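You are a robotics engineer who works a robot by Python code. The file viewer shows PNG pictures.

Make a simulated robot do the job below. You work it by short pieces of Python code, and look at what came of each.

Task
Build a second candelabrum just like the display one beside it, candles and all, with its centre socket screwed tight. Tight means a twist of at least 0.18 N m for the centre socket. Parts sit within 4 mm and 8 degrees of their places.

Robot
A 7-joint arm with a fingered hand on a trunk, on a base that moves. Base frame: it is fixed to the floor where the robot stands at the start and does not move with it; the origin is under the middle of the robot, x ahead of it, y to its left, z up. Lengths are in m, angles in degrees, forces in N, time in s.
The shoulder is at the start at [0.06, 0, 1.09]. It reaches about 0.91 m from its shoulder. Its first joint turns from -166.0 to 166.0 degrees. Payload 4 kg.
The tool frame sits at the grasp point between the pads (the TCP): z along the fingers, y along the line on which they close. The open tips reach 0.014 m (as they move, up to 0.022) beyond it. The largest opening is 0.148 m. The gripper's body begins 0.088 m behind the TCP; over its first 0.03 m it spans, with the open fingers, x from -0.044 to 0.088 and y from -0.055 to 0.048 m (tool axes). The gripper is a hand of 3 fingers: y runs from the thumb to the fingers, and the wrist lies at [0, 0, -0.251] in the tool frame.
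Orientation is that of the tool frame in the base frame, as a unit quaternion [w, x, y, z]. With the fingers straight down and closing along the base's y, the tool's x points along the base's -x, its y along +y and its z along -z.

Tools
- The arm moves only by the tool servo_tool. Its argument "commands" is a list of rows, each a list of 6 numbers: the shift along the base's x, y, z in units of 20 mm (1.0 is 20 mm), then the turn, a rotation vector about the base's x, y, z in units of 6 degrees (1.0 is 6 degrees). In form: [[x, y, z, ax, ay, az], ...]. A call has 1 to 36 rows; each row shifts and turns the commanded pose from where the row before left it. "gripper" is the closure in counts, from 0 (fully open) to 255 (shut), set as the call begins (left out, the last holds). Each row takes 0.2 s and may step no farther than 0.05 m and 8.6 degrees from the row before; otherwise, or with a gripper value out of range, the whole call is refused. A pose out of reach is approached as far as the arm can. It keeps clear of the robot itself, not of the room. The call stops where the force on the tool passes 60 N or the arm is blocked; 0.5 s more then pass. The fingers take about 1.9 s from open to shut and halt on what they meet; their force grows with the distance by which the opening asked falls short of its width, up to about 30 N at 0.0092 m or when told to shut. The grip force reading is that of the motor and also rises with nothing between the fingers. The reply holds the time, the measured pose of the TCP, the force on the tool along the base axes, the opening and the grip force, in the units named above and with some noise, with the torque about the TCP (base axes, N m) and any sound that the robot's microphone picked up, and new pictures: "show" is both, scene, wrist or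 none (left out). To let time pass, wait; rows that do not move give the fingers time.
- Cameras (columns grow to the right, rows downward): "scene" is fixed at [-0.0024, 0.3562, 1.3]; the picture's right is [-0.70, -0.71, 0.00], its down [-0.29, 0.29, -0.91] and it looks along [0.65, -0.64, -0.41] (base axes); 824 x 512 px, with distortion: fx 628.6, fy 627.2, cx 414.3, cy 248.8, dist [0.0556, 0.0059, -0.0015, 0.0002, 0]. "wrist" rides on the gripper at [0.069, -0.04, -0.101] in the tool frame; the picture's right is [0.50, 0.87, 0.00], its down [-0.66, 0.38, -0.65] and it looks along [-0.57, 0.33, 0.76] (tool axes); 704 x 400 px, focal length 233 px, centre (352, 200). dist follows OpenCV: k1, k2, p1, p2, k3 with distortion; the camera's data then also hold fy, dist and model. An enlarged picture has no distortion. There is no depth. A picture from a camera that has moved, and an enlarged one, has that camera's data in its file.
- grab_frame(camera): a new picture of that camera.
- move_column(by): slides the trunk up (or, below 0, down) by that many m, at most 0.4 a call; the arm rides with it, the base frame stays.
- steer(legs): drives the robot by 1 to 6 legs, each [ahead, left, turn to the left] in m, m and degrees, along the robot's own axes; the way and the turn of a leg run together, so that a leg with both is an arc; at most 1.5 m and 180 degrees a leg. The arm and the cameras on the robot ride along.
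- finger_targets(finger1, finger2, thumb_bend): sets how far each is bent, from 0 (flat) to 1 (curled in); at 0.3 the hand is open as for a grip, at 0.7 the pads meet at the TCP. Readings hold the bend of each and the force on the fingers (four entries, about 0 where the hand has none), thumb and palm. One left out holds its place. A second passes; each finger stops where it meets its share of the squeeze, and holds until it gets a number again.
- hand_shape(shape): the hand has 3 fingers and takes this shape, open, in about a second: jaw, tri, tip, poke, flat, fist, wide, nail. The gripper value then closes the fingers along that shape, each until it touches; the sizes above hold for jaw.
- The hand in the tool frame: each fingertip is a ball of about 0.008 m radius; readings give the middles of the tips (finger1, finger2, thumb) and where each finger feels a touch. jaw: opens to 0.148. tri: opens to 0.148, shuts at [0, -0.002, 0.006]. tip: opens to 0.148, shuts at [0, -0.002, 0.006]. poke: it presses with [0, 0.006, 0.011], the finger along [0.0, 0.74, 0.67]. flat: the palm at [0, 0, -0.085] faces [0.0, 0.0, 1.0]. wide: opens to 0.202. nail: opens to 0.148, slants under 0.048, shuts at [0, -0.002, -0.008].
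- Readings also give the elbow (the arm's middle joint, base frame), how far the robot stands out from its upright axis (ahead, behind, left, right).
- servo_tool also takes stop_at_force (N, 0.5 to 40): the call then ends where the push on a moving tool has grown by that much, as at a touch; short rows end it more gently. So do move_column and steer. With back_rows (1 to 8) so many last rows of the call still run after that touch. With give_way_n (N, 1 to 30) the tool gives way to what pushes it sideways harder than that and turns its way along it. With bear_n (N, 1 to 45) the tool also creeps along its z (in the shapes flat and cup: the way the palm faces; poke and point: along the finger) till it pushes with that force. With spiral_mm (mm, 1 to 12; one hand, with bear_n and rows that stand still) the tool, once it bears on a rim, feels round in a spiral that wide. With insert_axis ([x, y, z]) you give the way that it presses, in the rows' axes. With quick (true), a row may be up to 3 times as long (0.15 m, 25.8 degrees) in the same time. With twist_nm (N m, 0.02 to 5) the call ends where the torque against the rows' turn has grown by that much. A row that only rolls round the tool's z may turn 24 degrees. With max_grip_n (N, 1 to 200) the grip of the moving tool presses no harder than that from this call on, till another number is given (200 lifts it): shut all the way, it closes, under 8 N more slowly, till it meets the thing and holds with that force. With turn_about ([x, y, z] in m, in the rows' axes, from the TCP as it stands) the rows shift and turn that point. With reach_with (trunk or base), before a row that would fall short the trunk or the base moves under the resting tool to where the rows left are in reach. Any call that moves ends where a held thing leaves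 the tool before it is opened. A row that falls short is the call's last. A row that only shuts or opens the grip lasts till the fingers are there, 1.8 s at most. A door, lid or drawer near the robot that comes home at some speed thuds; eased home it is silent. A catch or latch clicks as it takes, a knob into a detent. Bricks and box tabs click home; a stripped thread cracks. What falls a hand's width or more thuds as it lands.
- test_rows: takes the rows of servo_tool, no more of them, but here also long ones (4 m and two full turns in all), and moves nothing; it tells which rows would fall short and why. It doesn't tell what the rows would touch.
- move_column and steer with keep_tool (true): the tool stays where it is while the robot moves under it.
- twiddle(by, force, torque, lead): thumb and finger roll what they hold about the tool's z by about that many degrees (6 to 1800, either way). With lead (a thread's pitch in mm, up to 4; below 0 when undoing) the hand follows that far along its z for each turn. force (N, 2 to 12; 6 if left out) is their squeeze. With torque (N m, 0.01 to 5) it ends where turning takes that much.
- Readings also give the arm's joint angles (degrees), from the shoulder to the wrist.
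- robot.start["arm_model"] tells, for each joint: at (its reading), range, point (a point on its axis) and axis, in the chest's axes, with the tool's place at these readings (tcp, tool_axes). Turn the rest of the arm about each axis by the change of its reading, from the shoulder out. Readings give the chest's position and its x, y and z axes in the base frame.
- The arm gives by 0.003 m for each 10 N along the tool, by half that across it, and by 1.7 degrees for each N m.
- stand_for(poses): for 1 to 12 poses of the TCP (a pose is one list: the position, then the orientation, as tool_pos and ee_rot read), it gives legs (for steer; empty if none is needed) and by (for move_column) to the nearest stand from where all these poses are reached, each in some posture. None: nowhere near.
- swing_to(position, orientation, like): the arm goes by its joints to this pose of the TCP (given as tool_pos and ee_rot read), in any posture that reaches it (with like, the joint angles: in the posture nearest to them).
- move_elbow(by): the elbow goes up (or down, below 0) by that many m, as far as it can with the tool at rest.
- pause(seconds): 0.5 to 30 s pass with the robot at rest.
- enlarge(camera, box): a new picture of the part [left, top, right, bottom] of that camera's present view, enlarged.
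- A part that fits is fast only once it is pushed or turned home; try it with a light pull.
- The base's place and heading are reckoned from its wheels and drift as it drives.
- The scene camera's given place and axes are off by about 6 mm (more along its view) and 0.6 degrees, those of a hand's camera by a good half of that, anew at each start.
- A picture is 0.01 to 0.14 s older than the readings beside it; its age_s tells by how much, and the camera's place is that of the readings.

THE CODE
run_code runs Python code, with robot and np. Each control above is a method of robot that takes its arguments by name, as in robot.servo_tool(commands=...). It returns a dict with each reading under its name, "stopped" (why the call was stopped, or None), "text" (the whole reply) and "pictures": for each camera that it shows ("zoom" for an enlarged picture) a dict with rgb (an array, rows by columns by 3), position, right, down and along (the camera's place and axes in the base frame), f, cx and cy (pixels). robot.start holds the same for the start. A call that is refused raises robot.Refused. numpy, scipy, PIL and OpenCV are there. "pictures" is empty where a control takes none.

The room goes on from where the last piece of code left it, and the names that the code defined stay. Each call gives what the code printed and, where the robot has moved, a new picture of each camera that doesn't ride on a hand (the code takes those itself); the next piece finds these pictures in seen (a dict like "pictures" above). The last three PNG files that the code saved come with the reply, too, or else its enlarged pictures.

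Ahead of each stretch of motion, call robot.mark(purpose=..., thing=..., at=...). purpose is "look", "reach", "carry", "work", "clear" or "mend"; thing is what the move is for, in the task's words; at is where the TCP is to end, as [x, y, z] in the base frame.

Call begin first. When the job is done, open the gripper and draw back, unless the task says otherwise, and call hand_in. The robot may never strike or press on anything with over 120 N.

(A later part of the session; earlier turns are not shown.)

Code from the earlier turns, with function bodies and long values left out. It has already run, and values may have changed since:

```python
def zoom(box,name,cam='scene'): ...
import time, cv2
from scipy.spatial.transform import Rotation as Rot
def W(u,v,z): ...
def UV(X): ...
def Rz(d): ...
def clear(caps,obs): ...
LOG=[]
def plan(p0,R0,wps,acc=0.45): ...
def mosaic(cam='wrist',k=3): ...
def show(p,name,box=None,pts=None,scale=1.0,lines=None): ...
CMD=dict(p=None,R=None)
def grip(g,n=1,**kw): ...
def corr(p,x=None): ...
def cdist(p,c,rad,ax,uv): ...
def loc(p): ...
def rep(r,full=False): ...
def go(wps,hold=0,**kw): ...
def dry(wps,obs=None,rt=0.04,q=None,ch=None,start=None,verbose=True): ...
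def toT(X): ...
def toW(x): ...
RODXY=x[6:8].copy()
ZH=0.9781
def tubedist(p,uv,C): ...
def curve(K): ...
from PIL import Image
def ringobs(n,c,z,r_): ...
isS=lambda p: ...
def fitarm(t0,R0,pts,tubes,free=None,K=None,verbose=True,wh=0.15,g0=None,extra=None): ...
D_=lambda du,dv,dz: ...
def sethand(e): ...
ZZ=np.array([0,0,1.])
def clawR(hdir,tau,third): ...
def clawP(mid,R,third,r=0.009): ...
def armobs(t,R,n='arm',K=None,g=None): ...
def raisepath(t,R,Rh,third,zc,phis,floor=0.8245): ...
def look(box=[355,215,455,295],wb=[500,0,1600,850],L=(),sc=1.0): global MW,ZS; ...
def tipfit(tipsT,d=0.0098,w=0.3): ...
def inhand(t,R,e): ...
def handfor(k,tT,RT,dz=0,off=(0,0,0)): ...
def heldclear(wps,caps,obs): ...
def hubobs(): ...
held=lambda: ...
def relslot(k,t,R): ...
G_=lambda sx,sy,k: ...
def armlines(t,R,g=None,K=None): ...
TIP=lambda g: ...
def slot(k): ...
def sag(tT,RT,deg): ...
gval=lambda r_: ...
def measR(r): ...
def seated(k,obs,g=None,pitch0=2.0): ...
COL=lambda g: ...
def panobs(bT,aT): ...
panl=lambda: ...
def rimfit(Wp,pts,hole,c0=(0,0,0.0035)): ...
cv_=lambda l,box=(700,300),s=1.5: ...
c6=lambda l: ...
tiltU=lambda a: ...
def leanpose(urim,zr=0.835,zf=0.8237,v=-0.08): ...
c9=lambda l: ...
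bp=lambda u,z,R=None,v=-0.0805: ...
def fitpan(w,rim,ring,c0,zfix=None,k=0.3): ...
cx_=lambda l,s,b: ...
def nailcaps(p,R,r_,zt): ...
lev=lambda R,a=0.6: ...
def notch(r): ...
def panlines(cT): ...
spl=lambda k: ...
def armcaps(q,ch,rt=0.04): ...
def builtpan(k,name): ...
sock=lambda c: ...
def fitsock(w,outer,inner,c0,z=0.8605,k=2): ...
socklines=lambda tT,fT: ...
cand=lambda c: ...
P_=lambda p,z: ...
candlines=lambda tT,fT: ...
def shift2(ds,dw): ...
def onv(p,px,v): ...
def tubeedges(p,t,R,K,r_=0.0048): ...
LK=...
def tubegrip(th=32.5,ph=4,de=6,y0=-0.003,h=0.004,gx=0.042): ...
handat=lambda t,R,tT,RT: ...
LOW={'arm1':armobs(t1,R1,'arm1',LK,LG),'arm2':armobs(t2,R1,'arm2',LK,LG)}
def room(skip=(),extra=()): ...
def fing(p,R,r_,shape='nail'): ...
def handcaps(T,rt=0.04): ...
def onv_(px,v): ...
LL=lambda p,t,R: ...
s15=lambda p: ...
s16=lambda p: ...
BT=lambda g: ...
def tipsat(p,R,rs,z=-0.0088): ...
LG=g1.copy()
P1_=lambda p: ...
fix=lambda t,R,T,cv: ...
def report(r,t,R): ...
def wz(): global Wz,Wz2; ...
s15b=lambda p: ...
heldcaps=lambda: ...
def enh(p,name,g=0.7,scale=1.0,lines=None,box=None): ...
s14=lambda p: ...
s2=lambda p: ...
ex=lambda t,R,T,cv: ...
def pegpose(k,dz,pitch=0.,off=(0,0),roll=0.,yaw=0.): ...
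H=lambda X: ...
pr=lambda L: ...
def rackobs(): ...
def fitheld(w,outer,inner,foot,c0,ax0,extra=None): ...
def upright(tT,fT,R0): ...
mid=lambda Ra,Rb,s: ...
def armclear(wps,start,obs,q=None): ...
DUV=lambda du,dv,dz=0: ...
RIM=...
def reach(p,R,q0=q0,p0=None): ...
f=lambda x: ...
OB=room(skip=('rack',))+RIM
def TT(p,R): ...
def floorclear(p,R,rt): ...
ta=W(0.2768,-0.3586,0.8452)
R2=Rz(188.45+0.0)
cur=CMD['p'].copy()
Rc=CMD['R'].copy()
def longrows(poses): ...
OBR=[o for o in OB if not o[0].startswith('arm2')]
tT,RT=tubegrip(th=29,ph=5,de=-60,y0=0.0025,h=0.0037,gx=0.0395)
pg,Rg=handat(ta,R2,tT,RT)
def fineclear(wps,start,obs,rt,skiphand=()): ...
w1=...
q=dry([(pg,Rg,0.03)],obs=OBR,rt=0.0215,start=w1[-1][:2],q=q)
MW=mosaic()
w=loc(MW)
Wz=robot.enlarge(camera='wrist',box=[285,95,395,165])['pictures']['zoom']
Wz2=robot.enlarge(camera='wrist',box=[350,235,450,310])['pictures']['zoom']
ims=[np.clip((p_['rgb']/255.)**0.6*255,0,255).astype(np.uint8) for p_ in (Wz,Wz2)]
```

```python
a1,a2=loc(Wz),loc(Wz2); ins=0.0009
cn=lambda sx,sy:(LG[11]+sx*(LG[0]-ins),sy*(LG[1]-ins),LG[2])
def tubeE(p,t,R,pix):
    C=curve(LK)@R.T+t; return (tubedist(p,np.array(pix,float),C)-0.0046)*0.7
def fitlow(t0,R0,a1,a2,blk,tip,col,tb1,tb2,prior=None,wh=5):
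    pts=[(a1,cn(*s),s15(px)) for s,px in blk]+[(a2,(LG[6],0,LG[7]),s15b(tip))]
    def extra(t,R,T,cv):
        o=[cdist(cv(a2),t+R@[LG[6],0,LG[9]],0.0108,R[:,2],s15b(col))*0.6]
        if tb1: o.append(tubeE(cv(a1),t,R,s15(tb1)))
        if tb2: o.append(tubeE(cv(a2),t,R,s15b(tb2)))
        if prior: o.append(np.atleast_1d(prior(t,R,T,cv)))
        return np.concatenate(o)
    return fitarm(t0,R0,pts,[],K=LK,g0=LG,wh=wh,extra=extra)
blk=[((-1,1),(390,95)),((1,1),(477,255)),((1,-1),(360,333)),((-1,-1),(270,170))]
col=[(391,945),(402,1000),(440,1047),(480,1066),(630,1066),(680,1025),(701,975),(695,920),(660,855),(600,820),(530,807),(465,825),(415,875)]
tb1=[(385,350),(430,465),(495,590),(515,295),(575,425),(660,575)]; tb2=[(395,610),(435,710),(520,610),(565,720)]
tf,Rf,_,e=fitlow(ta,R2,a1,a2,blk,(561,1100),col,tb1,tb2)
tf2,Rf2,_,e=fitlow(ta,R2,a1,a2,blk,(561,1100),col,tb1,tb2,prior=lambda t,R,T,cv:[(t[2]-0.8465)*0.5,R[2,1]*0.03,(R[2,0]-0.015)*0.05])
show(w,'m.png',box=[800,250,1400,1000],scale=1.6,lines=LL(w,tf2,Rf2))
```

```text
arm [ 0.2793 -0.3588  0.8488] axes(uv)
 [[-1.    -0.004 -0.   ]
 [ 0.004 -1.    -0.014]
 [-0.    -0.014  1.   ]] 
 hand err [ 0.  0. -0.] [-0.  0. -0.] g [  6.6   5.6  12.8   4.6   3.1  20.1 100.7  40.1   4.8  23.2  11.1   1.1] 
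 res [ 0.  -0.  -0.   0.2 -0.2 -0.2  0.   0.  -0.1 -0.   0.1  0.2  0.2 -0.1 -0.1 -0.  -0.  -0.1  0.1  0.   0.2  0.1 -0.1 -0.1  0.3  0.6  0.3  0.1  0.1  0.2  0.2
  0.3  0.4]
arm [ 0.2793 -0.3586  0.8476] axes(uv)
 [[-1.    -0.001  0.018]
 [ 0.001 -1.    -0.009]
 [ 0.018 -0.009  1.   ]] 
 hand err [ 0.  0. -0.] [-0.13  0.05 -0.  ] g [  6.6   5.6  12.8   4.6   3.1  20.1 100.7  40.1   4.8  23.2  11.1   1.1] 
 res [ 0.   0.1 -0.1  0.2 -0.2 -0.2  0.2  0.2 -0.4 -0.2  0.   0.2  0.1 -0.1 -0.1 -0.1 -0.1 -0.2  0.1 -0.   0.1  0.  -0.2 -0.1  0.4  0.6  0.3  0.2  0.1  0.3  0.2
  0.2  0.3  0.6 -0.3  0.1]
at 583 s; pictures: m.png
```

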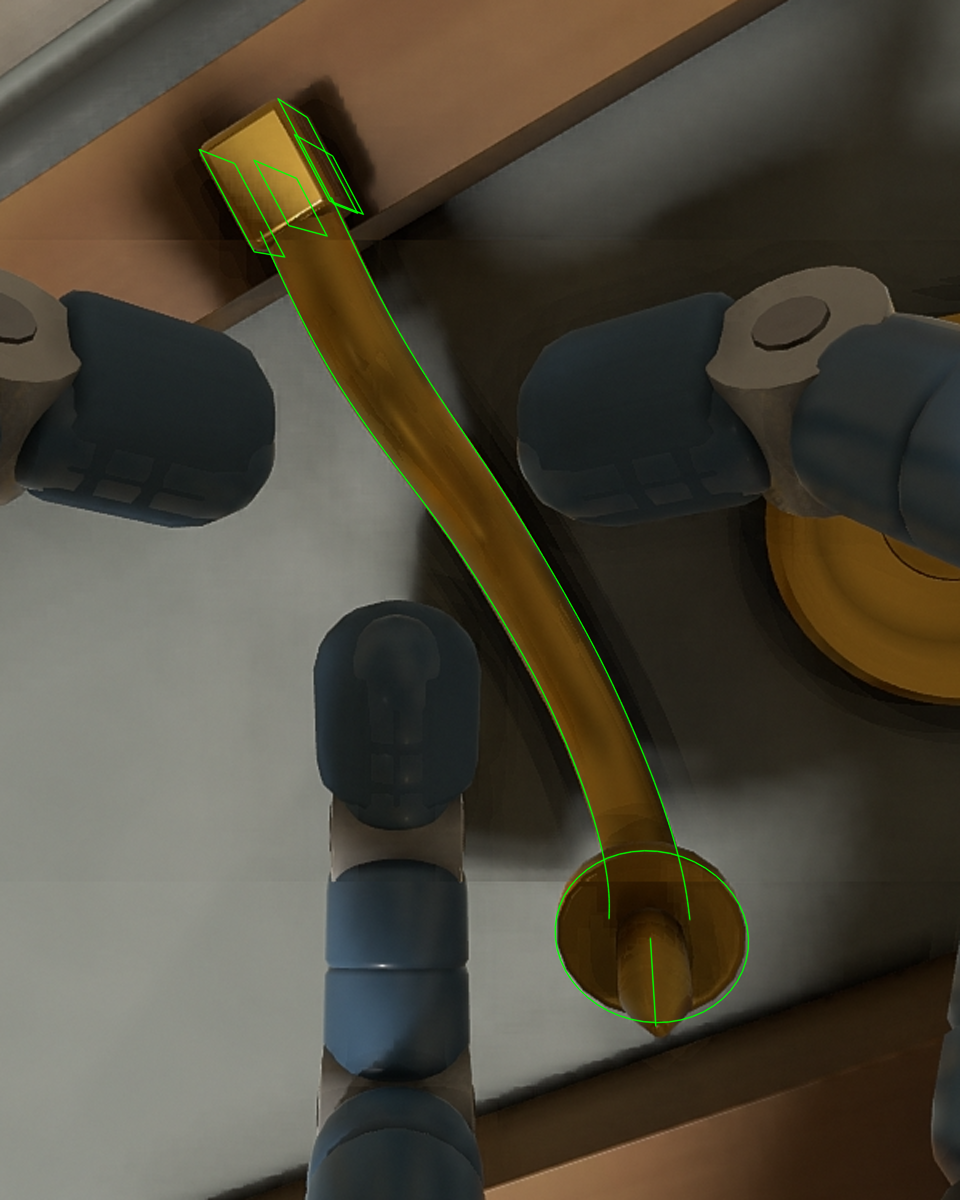

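```python
ta=0.5*(tf+tf2); R2=mid(Rf,Rf2,0.5)
pg,Rg=handat(ta,R2,tT,RT); pre=pg-R2[:,1]*0.0013+ZZ*0.001
print(UV(pg),(pre-CMD['p'])*1000)
r=go([(pre+ZZ*0.014,Rg,0.04,0.004),(pre,Rg,0.025)],stop_at_force=3)
MW=mosaic(); w=loc(MW); show(w,'m.png',box=[750,250,1400,1100],scale=1.5,lines=LL(w,ta,R2))
```

```text
[ 0.2423 -0.3566  0.8458] [  2.2658   1.6486 -23.607 ]
t 584.1 stop  | uv [ 0.2385 -0.356   0.8426] F [-0.1, -0.3, 0.6] T [0.0, -0.02, 0.0] gap 0.0305 grip 0.0 ff [0.0, 0.1, 0.0, 0.0] 
  q [47.3, 94.4, 96.2, 32.1, 100.2, -65.5, -77.3] tips [[0.0197, 0.0119, -0.0076], [-0.0203, 0.0104, -0.0083], [0.0002, -0.0226, -0.0078]] touch None
  cmd-meas mm [3.3 1.5 4. ] deg [-0.69 -0.89  0.63]
at 584 s; pictures: scene, m.png
```

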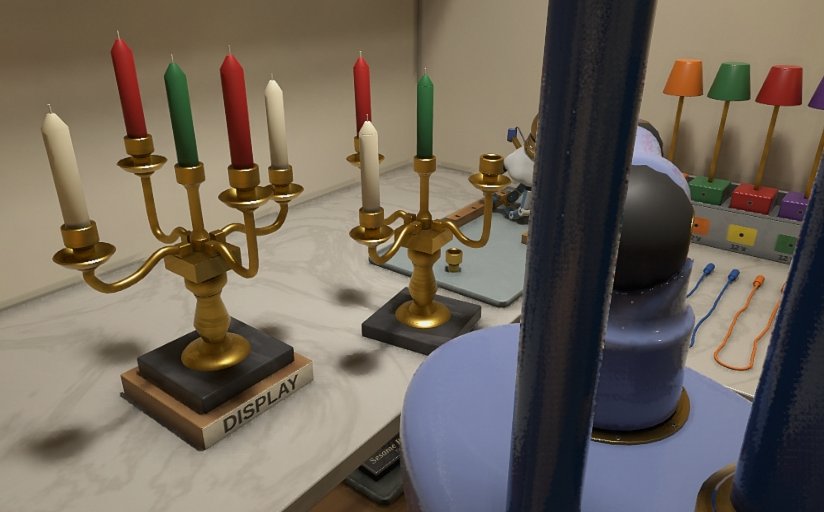

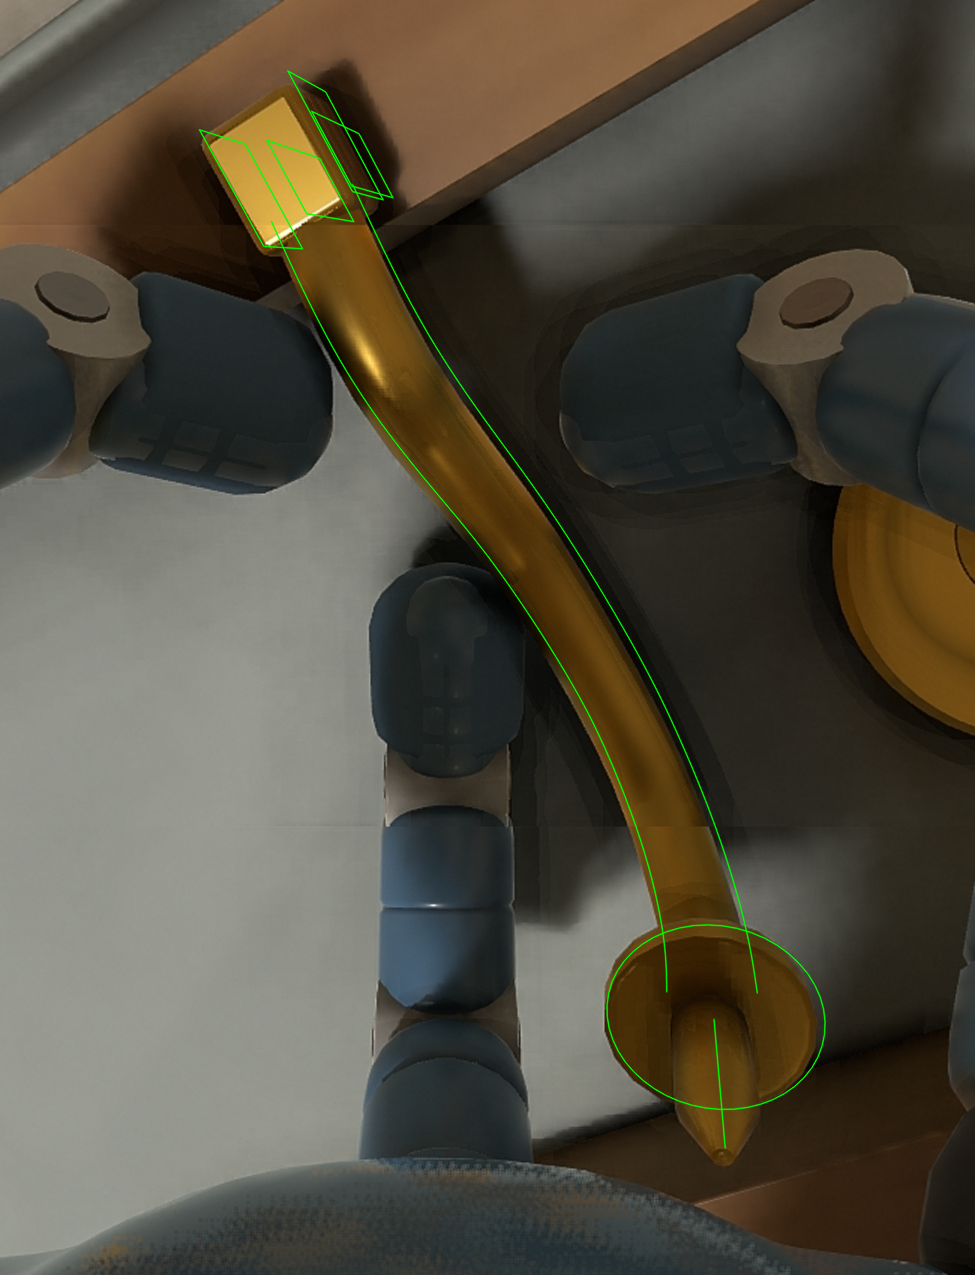

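```python
def wz():
    global Wz,Wz2
    Wz=robot.enlarge(camera='wrist',box=[270,85,380,155])['pictures']['zoom']; Wz2=robot.enlarge(camera='wrist',box=[355,270,455,350])['pictures']['zoom']
    ims=[np.clip((p['rgb']/255.)**0.62*255,0,255).astype(np.uint8) for p in (Wz,Wz2)]
    Image.fromarray(np.vstack([cv2.resize(i,None,fx=1.5,fy=1.5,interpolation=cv2.INTER_CUBIC) for i in ims])).save('m.png')
wz()
```

```text
at 584 s; pictures: m.png
```

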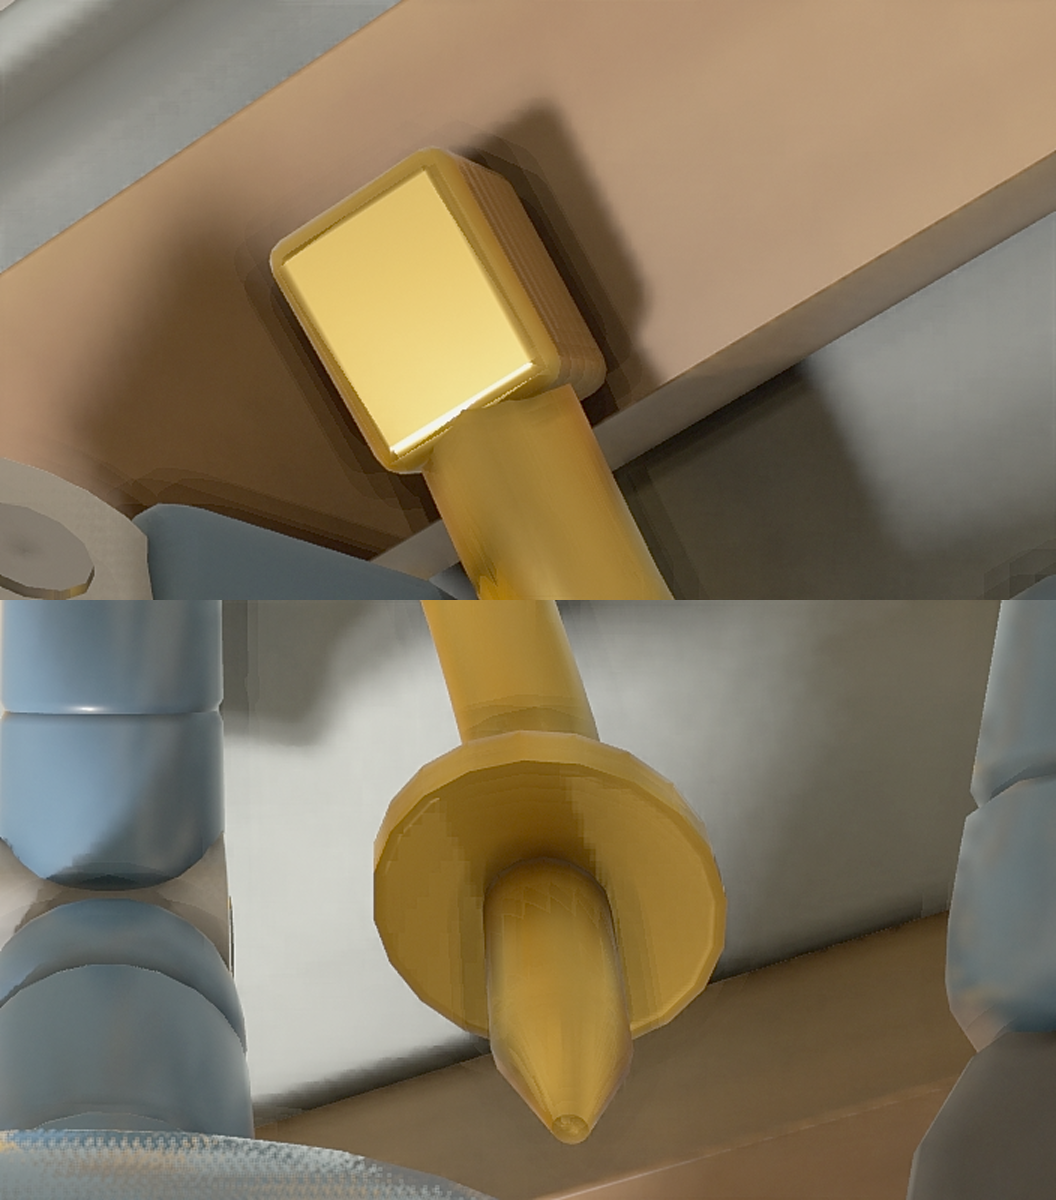

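```python
a1,a2=loc(Wz),loc(Wz2)
blk=[((-1,1),(424,168)),((1,1),(533,361)),((1,-1),(390,448)),((-1,-1),(284,263))]
col=[(374,900),(384,950),(418,1000),(470,1030),(670,1025),(710,980),(725,925),(712,865),(675,808),(610,772),(535,759),(460,775),(405,815),(380,860)]
tb1=[(428,478),(478,585),(580,405),(665,590)]; tb2=[(424,610),(452,705),(558,610),(587,705)]
tf,Rf,_,e=fitlow(ta,R2,a1,a2,blk,(569,1128),col,tb1,tb2)
pg2,_=handat(tf,R2,tT,RT); Gp=tf+Rf@[0.0395,0,0.0018]; pg3=Gp-(R2@[0.0395,0,0.0018]+ta-pg)
print('move mm (arm axes)',(R2.T@(pg3-CMD['p'])*1000).round(1))
```

```text
arm [ 0.2786 -0.3579  0.8479] axes(uv)
 [[-1.    -0.005  0.011]
 [ 0.005 -1.    -0.018]
 [ 0.011 -0.018  1.   ]] 
 hand err [ 0. -0. -0.] [-0.  0. -0.] g [  6.6   5.6  12.8   4.6   3.1  20.1 100.7  40.1   4.8  23.2  11.1   1.1] 
 res [ 0.1 -0.1 -0.1  0.1  0.   0.1  0.1 -0.2 -0.1 -0.1  0.1  0.1  0.1 -0.1 -0.  -0.  -0.1 -0.1  0.1  0.   0.  -0.   0.   0.  -0.  -0.   0.3  0.   0.2  0.1  0.2
  0.1]
move mm (arm axes) [ 0.7  0.5 -1.2]
at 584 s; pictures: none, as the robot has not moved
```

```python
ta=tf; R2=Rf
r=go([(pg3,Rg,0.01)],hold=4,gripper=gval(0.012),max_grip_n=16)
r=grip(gval(0.012),n=3); report(r,ta,R2); print(r['finger forces'])
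wz(); MW=mosaic(); show(loc(MW),'m2.png',box=[800,350,1300,800],scale=1.8,lines=LL(loc(MW),ta,R2))
```

```text
t 585.6 stop  | uv [ 0.238  -0.3573  0.8404] F [-0.4, 1.18, 0.11] T [-0.06, 0.0, 0.01] gap 0.0151 grip 16.0 ff [9.3, 4.3, 7.8, 0.1] 
  q [47.3, 94.5, 96.2, 32.0, 100.2, -65.4, -77.5] tips [[0.0118, 0.0068, -0.012], [-0.0097, 0.0027, -0.0106], [-0.0004, -0.0144, -0.0097]] touch [[0.0068, 0.0048, -0.0078], [-0.003, 0.0038, -0.0052], [0.0049, -0.0092, -0.0051]]
  cmd-meas mm [3.1 1.4 4.4] deg [-0.68 -0.85  0.59]
t 586.7 stop  | uv [ 0.2382 -0.3571  0.8405] F [0.2, 2.89, -0.19] T [-0.04, 0.03, 0.05] gap 0.0117 grip 12.3 ff [14.2, 6.1, 11.6, 0.1] 
  q [47.3, 94.5, 96.2, 32.1, 100.2, -65.3, -77.5] tips [[0.0121, 0.0071, -0.0103], [-0.0073, 0.0004, -0.011], [-0.0005, -0.0116, -0.01]] touch [[0.0079, 0.0049, -0.0066], [-0.0013, 0.0017, -0.0051], [0.0051, -0.0085, -0.0044]]
tips in arm [[42.6, 11.0, 7.2], [45.5, -9.1, 4.3], [33.0, -9.2, 10.1]]
touch in arm [[40.8, 6.6, 3.5], [41.2, -2.8, 0.6], [30.4, -2.3, 5.8]]
touch - tip z [3.7, 5.9, 5.6]
[14.2, 6.1, 0.0, 0.0, 11.6, 0.1]
at 587 s; pictures: scene, m.png, m2.png
```

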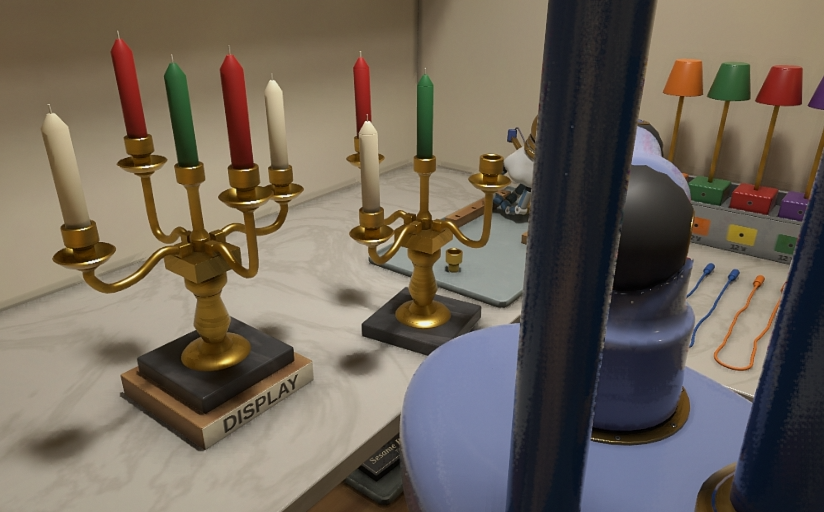

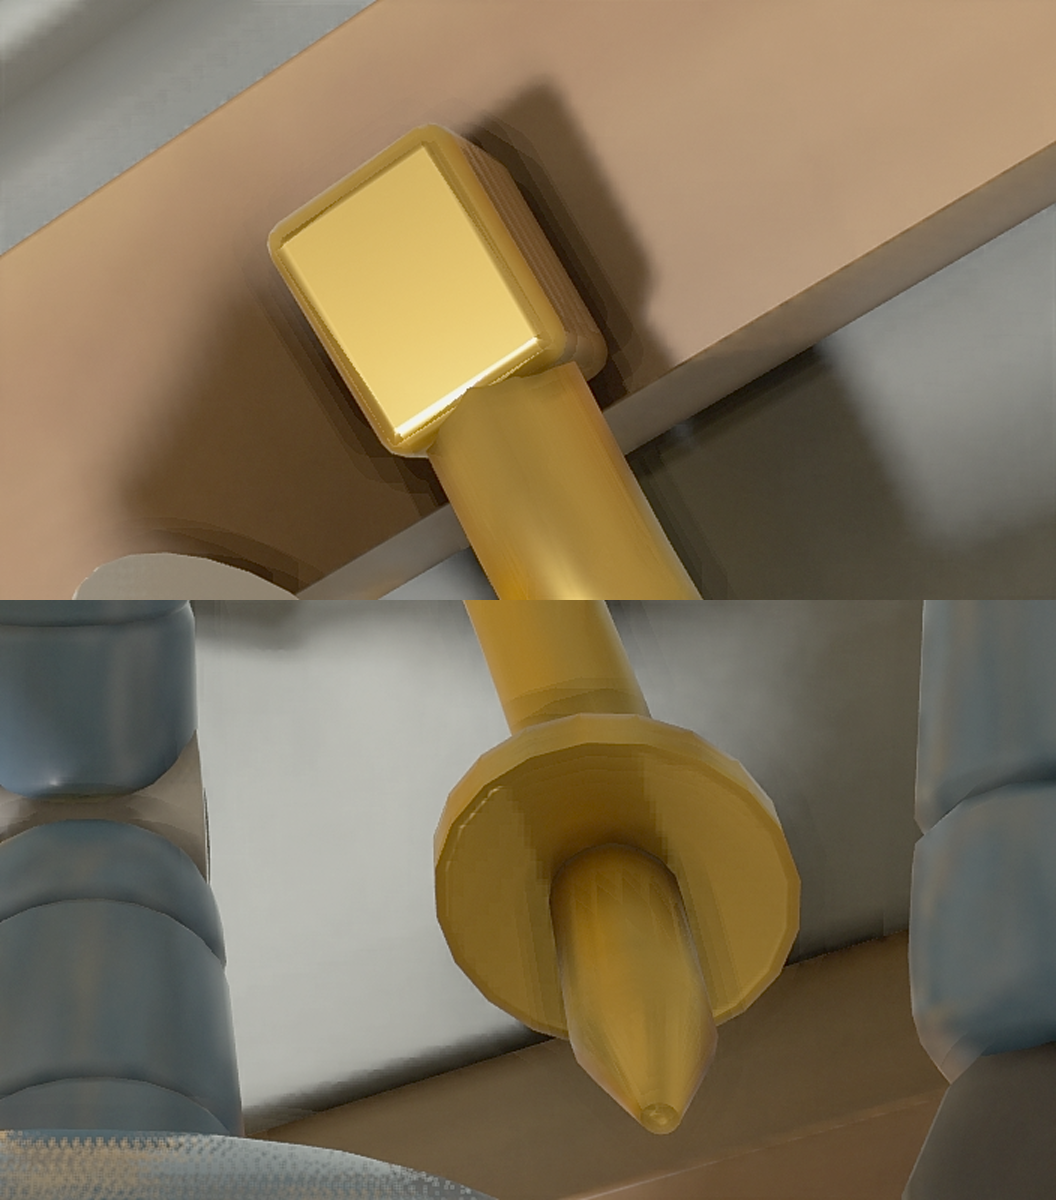

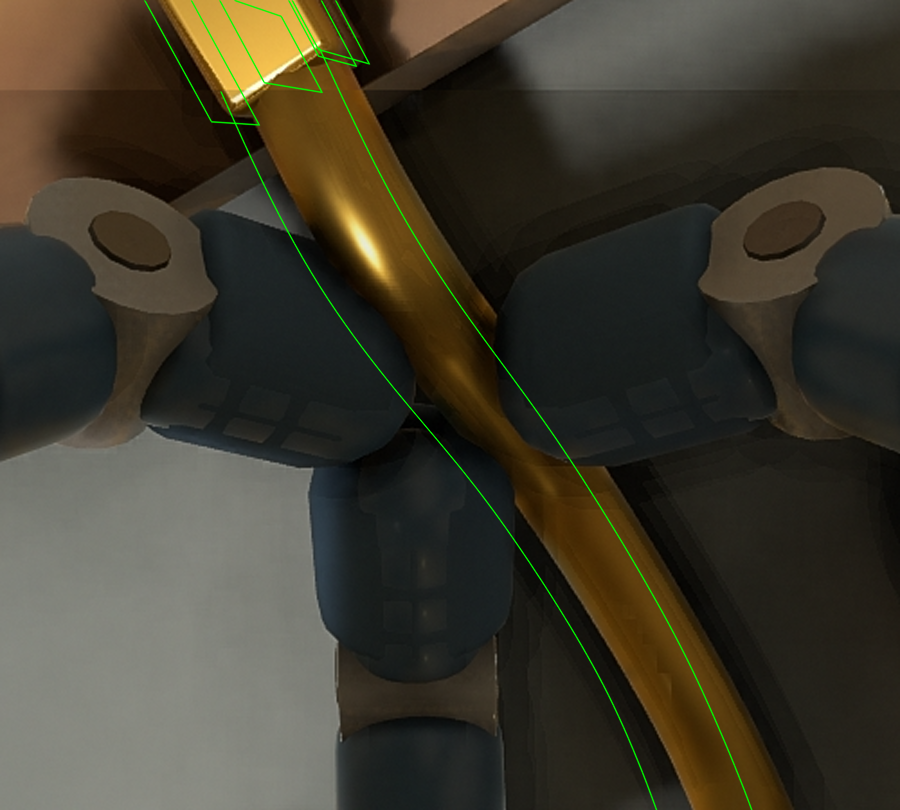

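```python
a1,a2=loc(Wz),loc(Wz2)
blk=[((-1,1),(424,145)),((1,1),(538,337)),((1,-1),(395,431)),((-1,-1),(280,247))]
col=[(435,890),(447,943),(485,993),(540,1026),(750,1008),(788,960),(801,905),(787,845),(748,790),(682,754),(605,743),(530,760),(470,802),(442,848)]
tb1=[(432,460),(487,580),(586,385),(692,590)]; tb2=[(467,610),(500,700),(606,610),(640,695)]
tf,Rf,_,e=fitlow(ta,R2,a1,a2,blk,(659,1115),col,tb1,tb2)
Old=Rot.from_rotvec([0,0,np.radians(-60)]).as_matrix()
def tubein(t,R):
    C=np.array([toT(x) for x in curve(LK)@R.T+t]); k=np.argmin(np.hypot(C[:,0],C[:,1])); d=C[k+1]-C[k-1]; d/=np.linalg.norm(d)
    print('tube axis nearest the tool axis: along f1 %.1f z %.1f mm; slope %.1f deg; arm x there %.1f'%((C[k]@[0.866,0.5,0])*1e3,C[k][2]*1e3,np.degrees(np.arcsin(d[2])),curve(LK)[k,0]*1e3))
tubein(tf,Rf); print((R2.T@(tf-ta)*1000).round(1),np.degrees(Rot.from_matrix(R2.T@Rf).as_rotvec()).round(1))
```

```text
arm [ 0.2782 -0.3589  0.8483] axes(uv)
 [[-0.999  0.029  0.014]
 [-0.029 -0.998 -0.051]
 [ 0.012 -0.051  0.999]] 
 hand err [-0. -0.  0.] [-0. -0.  0.] g [  6.6   5.6  12.8   4.6   3.1  20.1 100.7  40.1   4.8  23.2  11.1   1.1] 
 res [ 0.  -0.1 -0.   0.1 -0.   0.1  0.1 -0.3 -0.   0.   0.1  0.1 -0.  -0.2 -0.   0.   0.  -0.   0.1 -0.  -0.1 -0.1 -0.   0.1 -0.1  0.2  0.3  0.1  0.2  0.1  0.1
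  0.2]
tube axis nearest the tool axis: along f1 4.9 z -5.4 mm; slope 5.9 deg; arm x there 39.6
[0.3 1.  0.3] [-1.9 -0.1  1.9]
at 587 s; pictures: none, as the robot has not moved
```

```python
tT,RT=inhand(tf,Rf,np.zeros(6))
pl,Rl=handat(ta-R2[:,1]*0.0005,R2@Rot.from_rotvec([0,np.radians(-0.7),0]).as_matrix(),tT,RT); print((R2.T@(pl-CMD['p'])*1000).round(1))
robot.mark(purpose='carry',thing='last low arm to the right slot of the hub',at=[float(x) for x in pegpose(3,-0.02)[0]])
r=go([(pl+ZZ*0.001,Rl,0.015,0.0008),(pl+ZZ*0.022,Rl,0.02),(pl+ZZ*0.04,Rl,0.04)],stop_at_force=7); report(r,*held()); print(r['finger forces'])
wz()
```

```text
in tool t [ 0.0183 -0.0281  0.0153] axes
 [[-0.372  0.862  0.344]
 [ 0.793  0.488 -0.366]
 [-0.483  0.137 -0.865]] tilt in hand 30.1 tilt world 3.0 tips in arm [[0.0426, 0.0083, 0.0071], [0.0448, -0.0117, 0.0035], [0.0323, -0.0116, 0.0094]]
[-0.4 -2.6 -0.1]
t 590.2 stop  | uv [ 0.24   -0.3553  0.88  ] F [0.4, 0.2, -0.5] T [0.01, 0.02, 0.0] gap 0.0116 grip 11.7 ff [10.2, 7.0, 4.3, 0.1] 
  q [50.5, 90.7, 94.6, 40.3, 98.5, -65.5, -69.2] tips [[0.0109, 0.0085, -0.0101], [-0.0083, 0.0014, -0.0113], [-0.0002, -0.0118, -0.0097]] touch [[0.0081, 0.0047, -0.0083], [-0.0026, 0.0011, -0.0049], [0.0039, -0.0059, -0.0057]]
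  cmd-meas mm [2.  3.  4.6] deg [-0.6  -0.96  0.42]
tips in arm [[44.0, 8.0, 6.0], [46.1, -12.2, 3.1], [31.9, -11.4, 9.3]]
touch in arm [[41.2, 4.0, 4.9], [40.7, -6.5, -0.4], [33.1, -4.4, 5.1]]
touch - tip z [1.8, 6.4, 4.0]
[10.2, 7.0, 0.1, 0.1, 4.3, 0.1]
at 590 s; pictures: scene, m.png
```

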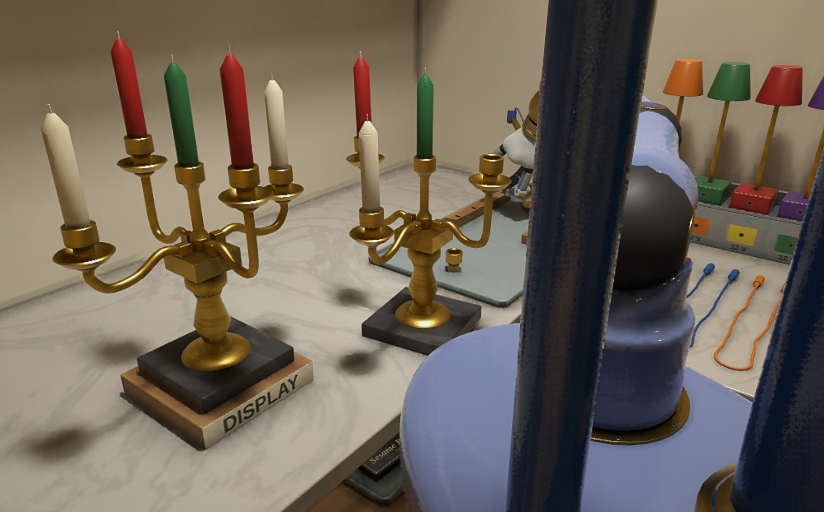

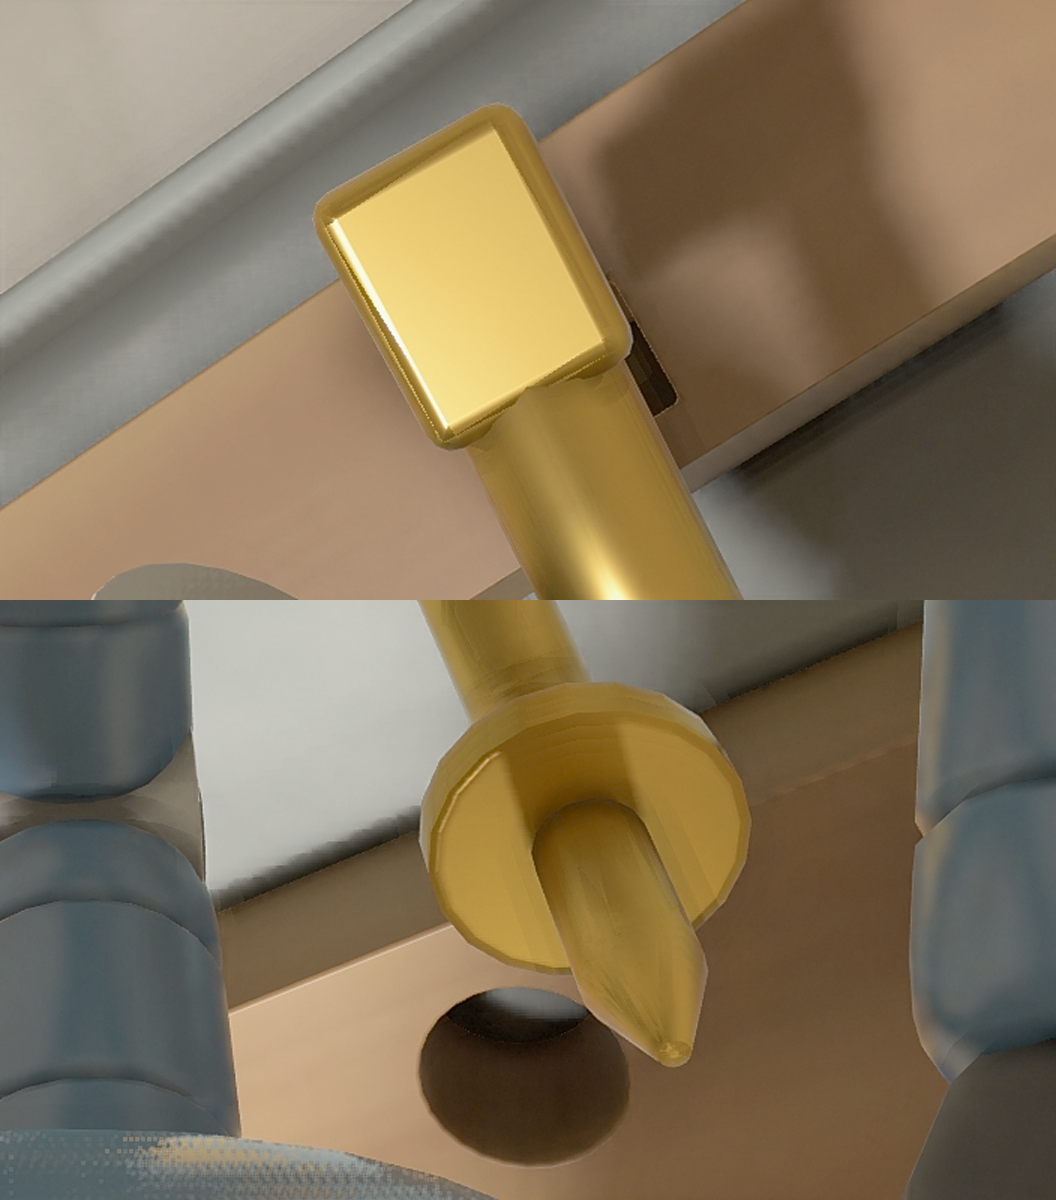

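```python
a1,a2=loc(Wz),loc(Wz2)
blk=[((-1,1),(497,130)),((1,1),(603,340)),((1,-1),(447,425)),((-1,-1),(336,220))]
col=[(427,870),(440,910),(475,948),(530,970),(715,910),(742,868),(750,820),(735,775),(690,735),(620,710),(545,717),(480,755),(438,815)]
tb1=[(470,458),(525,585),(640,385),(730,585)]; tb2=[(423,608),(455,690),(556,608),(580,660)]
t0,R0=held()
tf,Rf,_,e=fitlow(t0,R0,a1,a2,blk,(672,1050),col,tb1,tb2)
tubein(tf,Rf); print((R0.T@(tf-t0)*1000).round(1),np.degrees(Rot.from_matrix(R0.T@Rf).as_rotvec()).round(1))
tT,RT=inhand(tf,Rf,np.zeros(6))
MW=mosaic(); show(loc(MW),'m2.png',box=[800,350,1300,800],scale=1.8,lines=LL(loc(MW),tf,Rf))
```

```text
arm [ 0.2781 -0.36    0.8922] axes(uv)
 [[-0.991 -0.063 -0.12 ]
 [ 0.079 -0.988 -0.132]
 [-0.11  -0.141  0.984]] 
 hand err [0. 0. 0.] [-0. -0.  0.] g [  6.6   5.6  12.8   4.6   3.1  20.1 100.7  40.1   4.8  23.2  11.1   1.1] 
 res [-0.  -0.1  0.1  0.1 -0.   0.1 -0.1 -0.1 -0.   0.   0.1  0.1  0.  -0.1 -0.1  0.   0.1  0.1 -0.1 -0.   0.  -0.  -0.1  0.1  0.4  0.4  0.1  0.1  0.2  0.2  0.1]
tube axis nearest the tool axis: along f1 4.7 z -4.7 mm; slope 12.5 deg; arm x there 39.6
[0.5 2.5 4.3] [-6.9  8.  -3.7]
in tool t [ 0.0217 -0.0281  0.0116] axes
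 [[-0.476  0.791  0.385]
 [ 0.797  0.573 -0.191]
 [-0.371  0.216 -0.903]] tilt in hand 25.4 tilt world 10.3 tips in arm [[0.0424, 0.0077, 0.0085], [0.0463, -0.0118, 0.0035], [0.0313, -0.0126, 0.0077]]
at 590 s; pictures: m2.png
```

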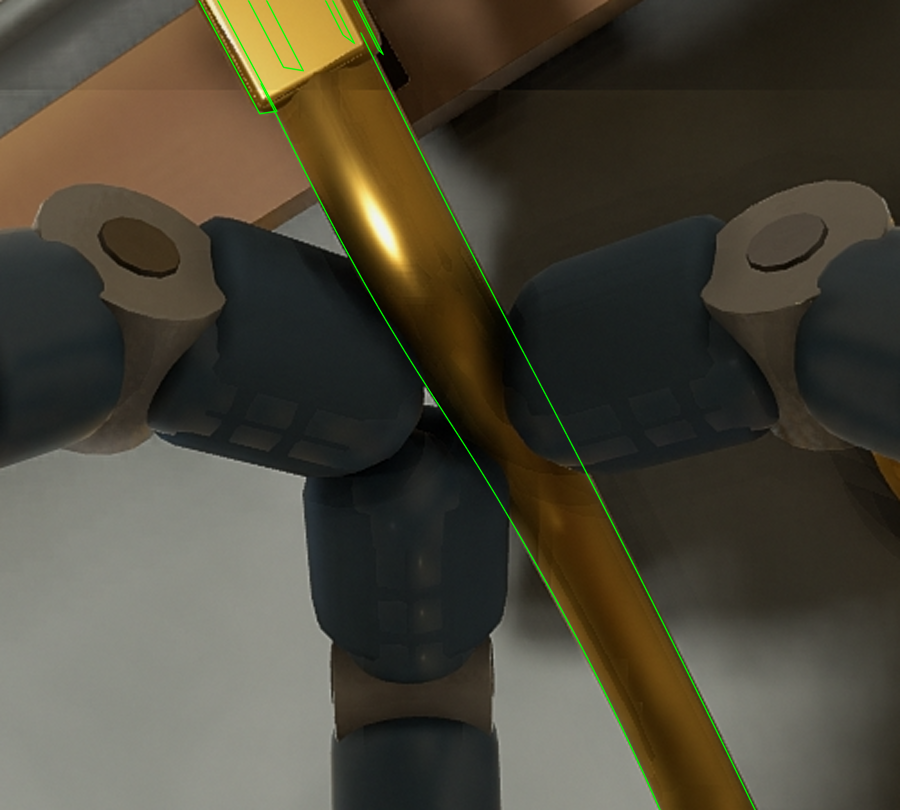

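```python
Wa,Wb=Wz,Wz2
r=rep(robot.pause(seconds=2)); print(r['finger forces'])
wz()
def flow(A,B,pts,win=25):
    g0=cv2.cvtColor(np.ascontiguousarray(A['rgb']).astype(np.uint8),cv2.COLOR_RGB2GRAY); g1=cv2.cvtColor(np.ascontiguousarray(B['rgb']).astype(np.uint8),cv2.COLOR_RGB2GRAY)
    p0=np.array(pts,np.float32).reshape(-1,1,2); p1,st,_=cv2.calcOpticalFlowPyrLK(g0,g1,p0,None,winSize=(win,win),maxLevel=3); return ((p1-p0).reshape(-1,2)*1.5).round(1)
print(flow(Wa,Wz,[s15(b_[1]) for b_ in blk]),flow(Wb,Wz2,[s15b((672,1050))]))
```

```text
t 592.2 stop  | uv [ 0.2386 -0.3552  0.8807] F [0.08, 0.14, -0.78] T [0.01, -0.01, 0.02] gap 0.0116 grip 10.7 ff [11.2, 8.1, 4.3, 0.1] 
  q [50.8, 90.7, 94.6, 40.8, 98.5, -65.5, -68.9] tips [[0.0121, 0.0077, -0.01], [-0.0083, 0.0014, -0.0113], [-0.0002, -0.0118, -0.0097]] touch [[0.008, 0.005, -0.0068], [-0.0022, 0.0016, -0.0054], [0.0041, -0.0072, -0.0073]]
[11.2, 8.1, 0.0, 0.0, 4.3, 0.1]
[[-27.7   4.6]
 [-23.2  -0.3]
 [-18.6   2.9]
 [-22.    7.5]] [[16.9  5.7]]
at 592 s; pictures: scene, m.png
```

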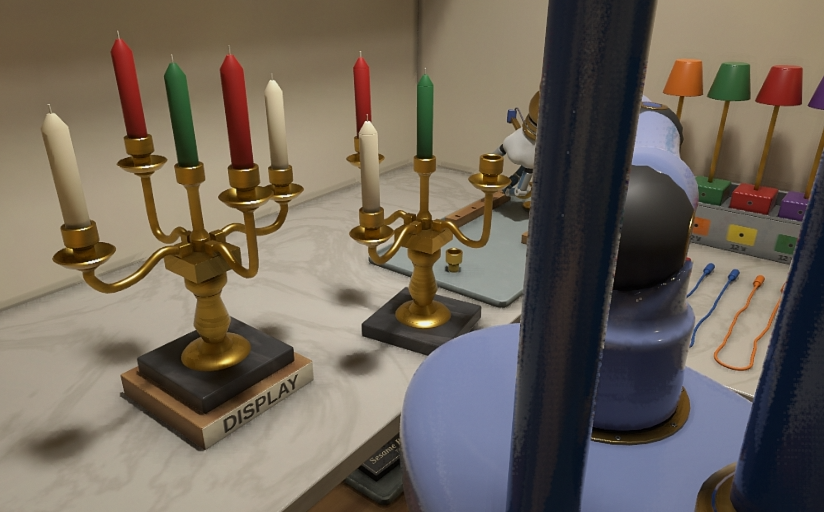

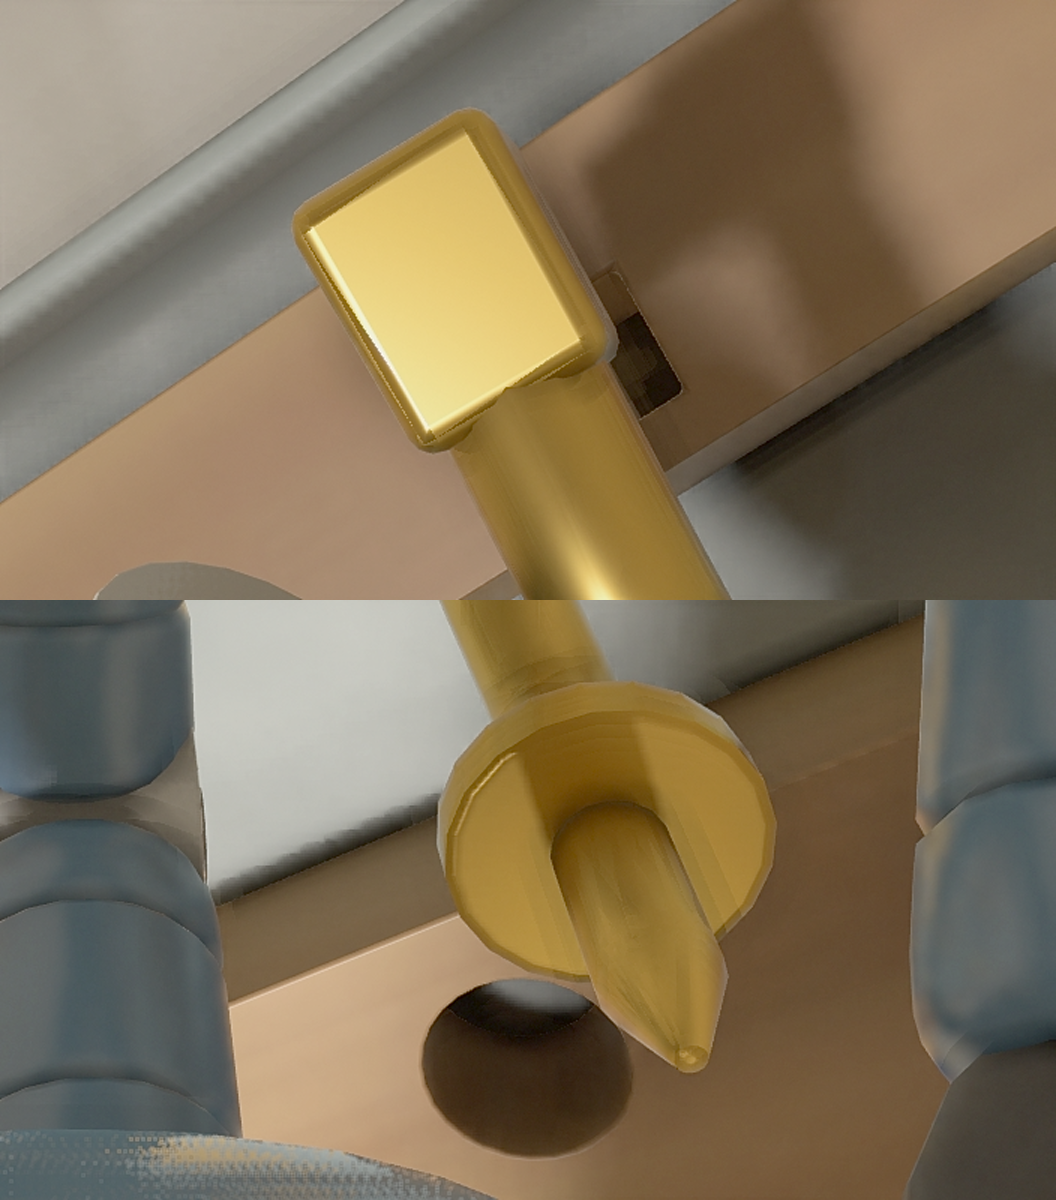

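```python
a1,a2=loc(Wz),loc(Wz2)
blk=[((-1,1),(469,134)),((1,1),(580,340)),((1,-1),(428,428)),((-1,-1),(314,227))]
col=[(446,872),(459,915),(495,953),(550,977),(737,915),(765,872),(774,825),(758,778),(712,737),(640,711),(565,717),(500,755),(457,815)]
tb1=[(452,458),(512,585),(620,385),(715,585)]; tb2=[(444,608),(477,690),(576,608),(601,660)]
t0,R0=held()
tf,Rf,_,e=fitlow(t0,R0,a1,a2,blk,(690,1056),col,tb1,tb2)
tubein(tf,Rf); print((R0.T@(tf-t0)*1000).round(1),np.degrees(Rot.from_matrix(R0.T@Rf).as_rotvec()).round(1))
tT,RT=inhand(tf,Rf,np.zeros(6))
LOW.pop('arm2',None); OB=room(skip=('rack',))+RIM
ts,Rs=slot(3); Rh=Rs
def armat(u,v,z,yaw,pitch=-2): return handat(W(u,v,z),Rz(yaw)@Rot.from_rotvec([0,np.radians(pitch),0]).as_matrix(),tT,RT)
pA,RA_=pegpose(3,0.05,pitch=-2,off=(0.035,0)); pB,RB_=pegpose(3,0.008,pitch=-2,off=(0.008,0))
wps=[(*armat(0.275,-0.335,0.96,190),0.16),(*armat(0.235,-0.17,1.03,228),0.22),(pA,RA_,0.2,0.02),(pB,RB_,0.08)]
q=dry(wps,obs=OB,rt=0.012); armclear(wps,(CMD['p'],CMD['R']),OB); heldclear(wps,heldcaps(),[o for o in OB if o[0]!='arack']); fineclear(wps,(CMD['p'],CMD['R']),OB,0.012)
p2,R2_=pegpose(3,-0.0201,pitch=-2)
q=dry([(p2,R2_,0.03)],obs=OB,rt=0.012,start=(pB,RB_),q=q); print(clear(handcaps(TT(p2,R2_),0.024),OB))
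```

```text
arm [ 0.2784 -0.3591  0.8922] axes(uv)
 [[-0.994 -0.039 -0.1  ]
 [ 0.051 -0.992 -0.116]
 [-0.095 -0.12   0.988]] 
 hand err [ 0. -0.  0.] [ 0. -0.  0.] g [  6.6   5.6  12.8   4.6   3.1  20.1 100.7  40.1   4.8  23.2  11.1   1.1] 
 res [-0.  -0.2  0.2  0.1 -0.   0.2 -0.2 -0.1 -0.   0.   0.   0.1  0.  -0.1 -0.2 -0.1  0.1  0.  -0.1 -0.1 -0.  -0.1 -0.1  0.1  0.3  0.4 -0.   0.   0.1  0.1  0.1]
tube axis nearest the tool axis: along f1 4.8 z -5.1 mm; slope 11.8 deg; arm x there 39.6
[-0.2 -0.9 -0.2] [ 1.  -1.1  1.5]
in tool t [ 0.021  -0.0287  0.0117] axes
 [[-0.448  0.81   0.379]
 [ 0.808  0.548 -0.215]
 [-0.382  0.21  -0.9  ]] tilt in hand 25.9 tilt world 8.8 tips in arm [[0.0417, 0.0082, 0.0083], [0.0462, -0.012, 0.0031], [0.0313, -0.0124, 0.0076]]
rows 21 ikerr 0.0000 clear 0.0057 ('cam', 'Ccandle') q_end [  73.   87.  112.  117.  121.  -91. -107.] elbow [-0.244 -0.102  1.124] margin [91. 30. 32. 30. 40. 19. 63.] maxstep 7.0
 test: every row is in reach
  arm links (np.float64(0.0728), 'wrist', 'Ccandle')
 held clear (np.float64(0.0049), 'heldblk', 'hub')
  fine ((np.float64(0.0057), 'cam', 'Ccandle'), [0.101, 0.05, 1.004])
rows 5 ikerr 0.0000 clear -0.0019 ('cam', 'Ccandle') q_end [  74.   89.  109.  120.  118.  -89. -106.] elbow [-0.247 -0.103  1.109] margin [90. 29. 35. 27. 44. 24. 65.] maxstep 1.0
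(np.float64(-0.0019), 'cam', 'Ccandle')
at 592 s; pictures: scene
```

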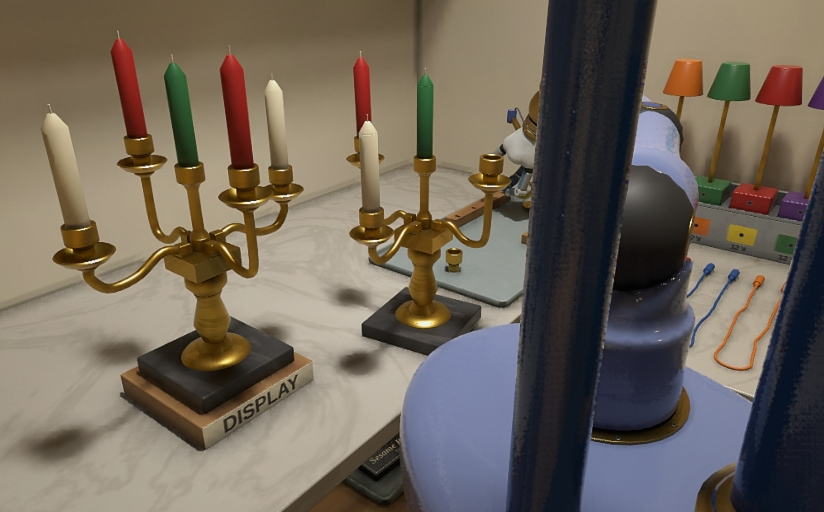

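```python
Zc=corr(zoom([492,92,542,142],'z.png'))
cp=np.array([0.069,-0.04,-0.101]); cr=np.array([0.5,0.866,0]); cd=np.array([-0.66,0.38,-0.65]); ca=np.array([-0.57,0.33,0.76])
def cambox(a,b_,l0,l1):
    P=lambda i,j,l:toW(cp+cr*a*i+cd*b_*j+ca*l)
    L=[np.array([P(i,j,l) for i,j in ((1,1),(1,-1),(-1,-1),(-1,1),(1,1))]) for l in (l0,l1)]
    return L+[np.array([P(i,j,l0),P(i,j,l1)]) for i in (1,-1) for j in (1,-1)]
enh(Zc,'z.png',g=0.7,scale=1.6,lines=cambox(0.012,0.012,0,-0.02)); enh(Zc,'m.png',g=0.7,scale=1.6)
Hk=lambda X:(Rs.T@(np.array(X)-np.r_[RODXY,ZH])*1000).round(1)
print(Hk(p2+R2_@cp),Hk(p2))
```

```text
[ 28.6   9.  122.4] [57.5 -3.7 -2.3]
at 592 s; pictures: z.png, m.png
```

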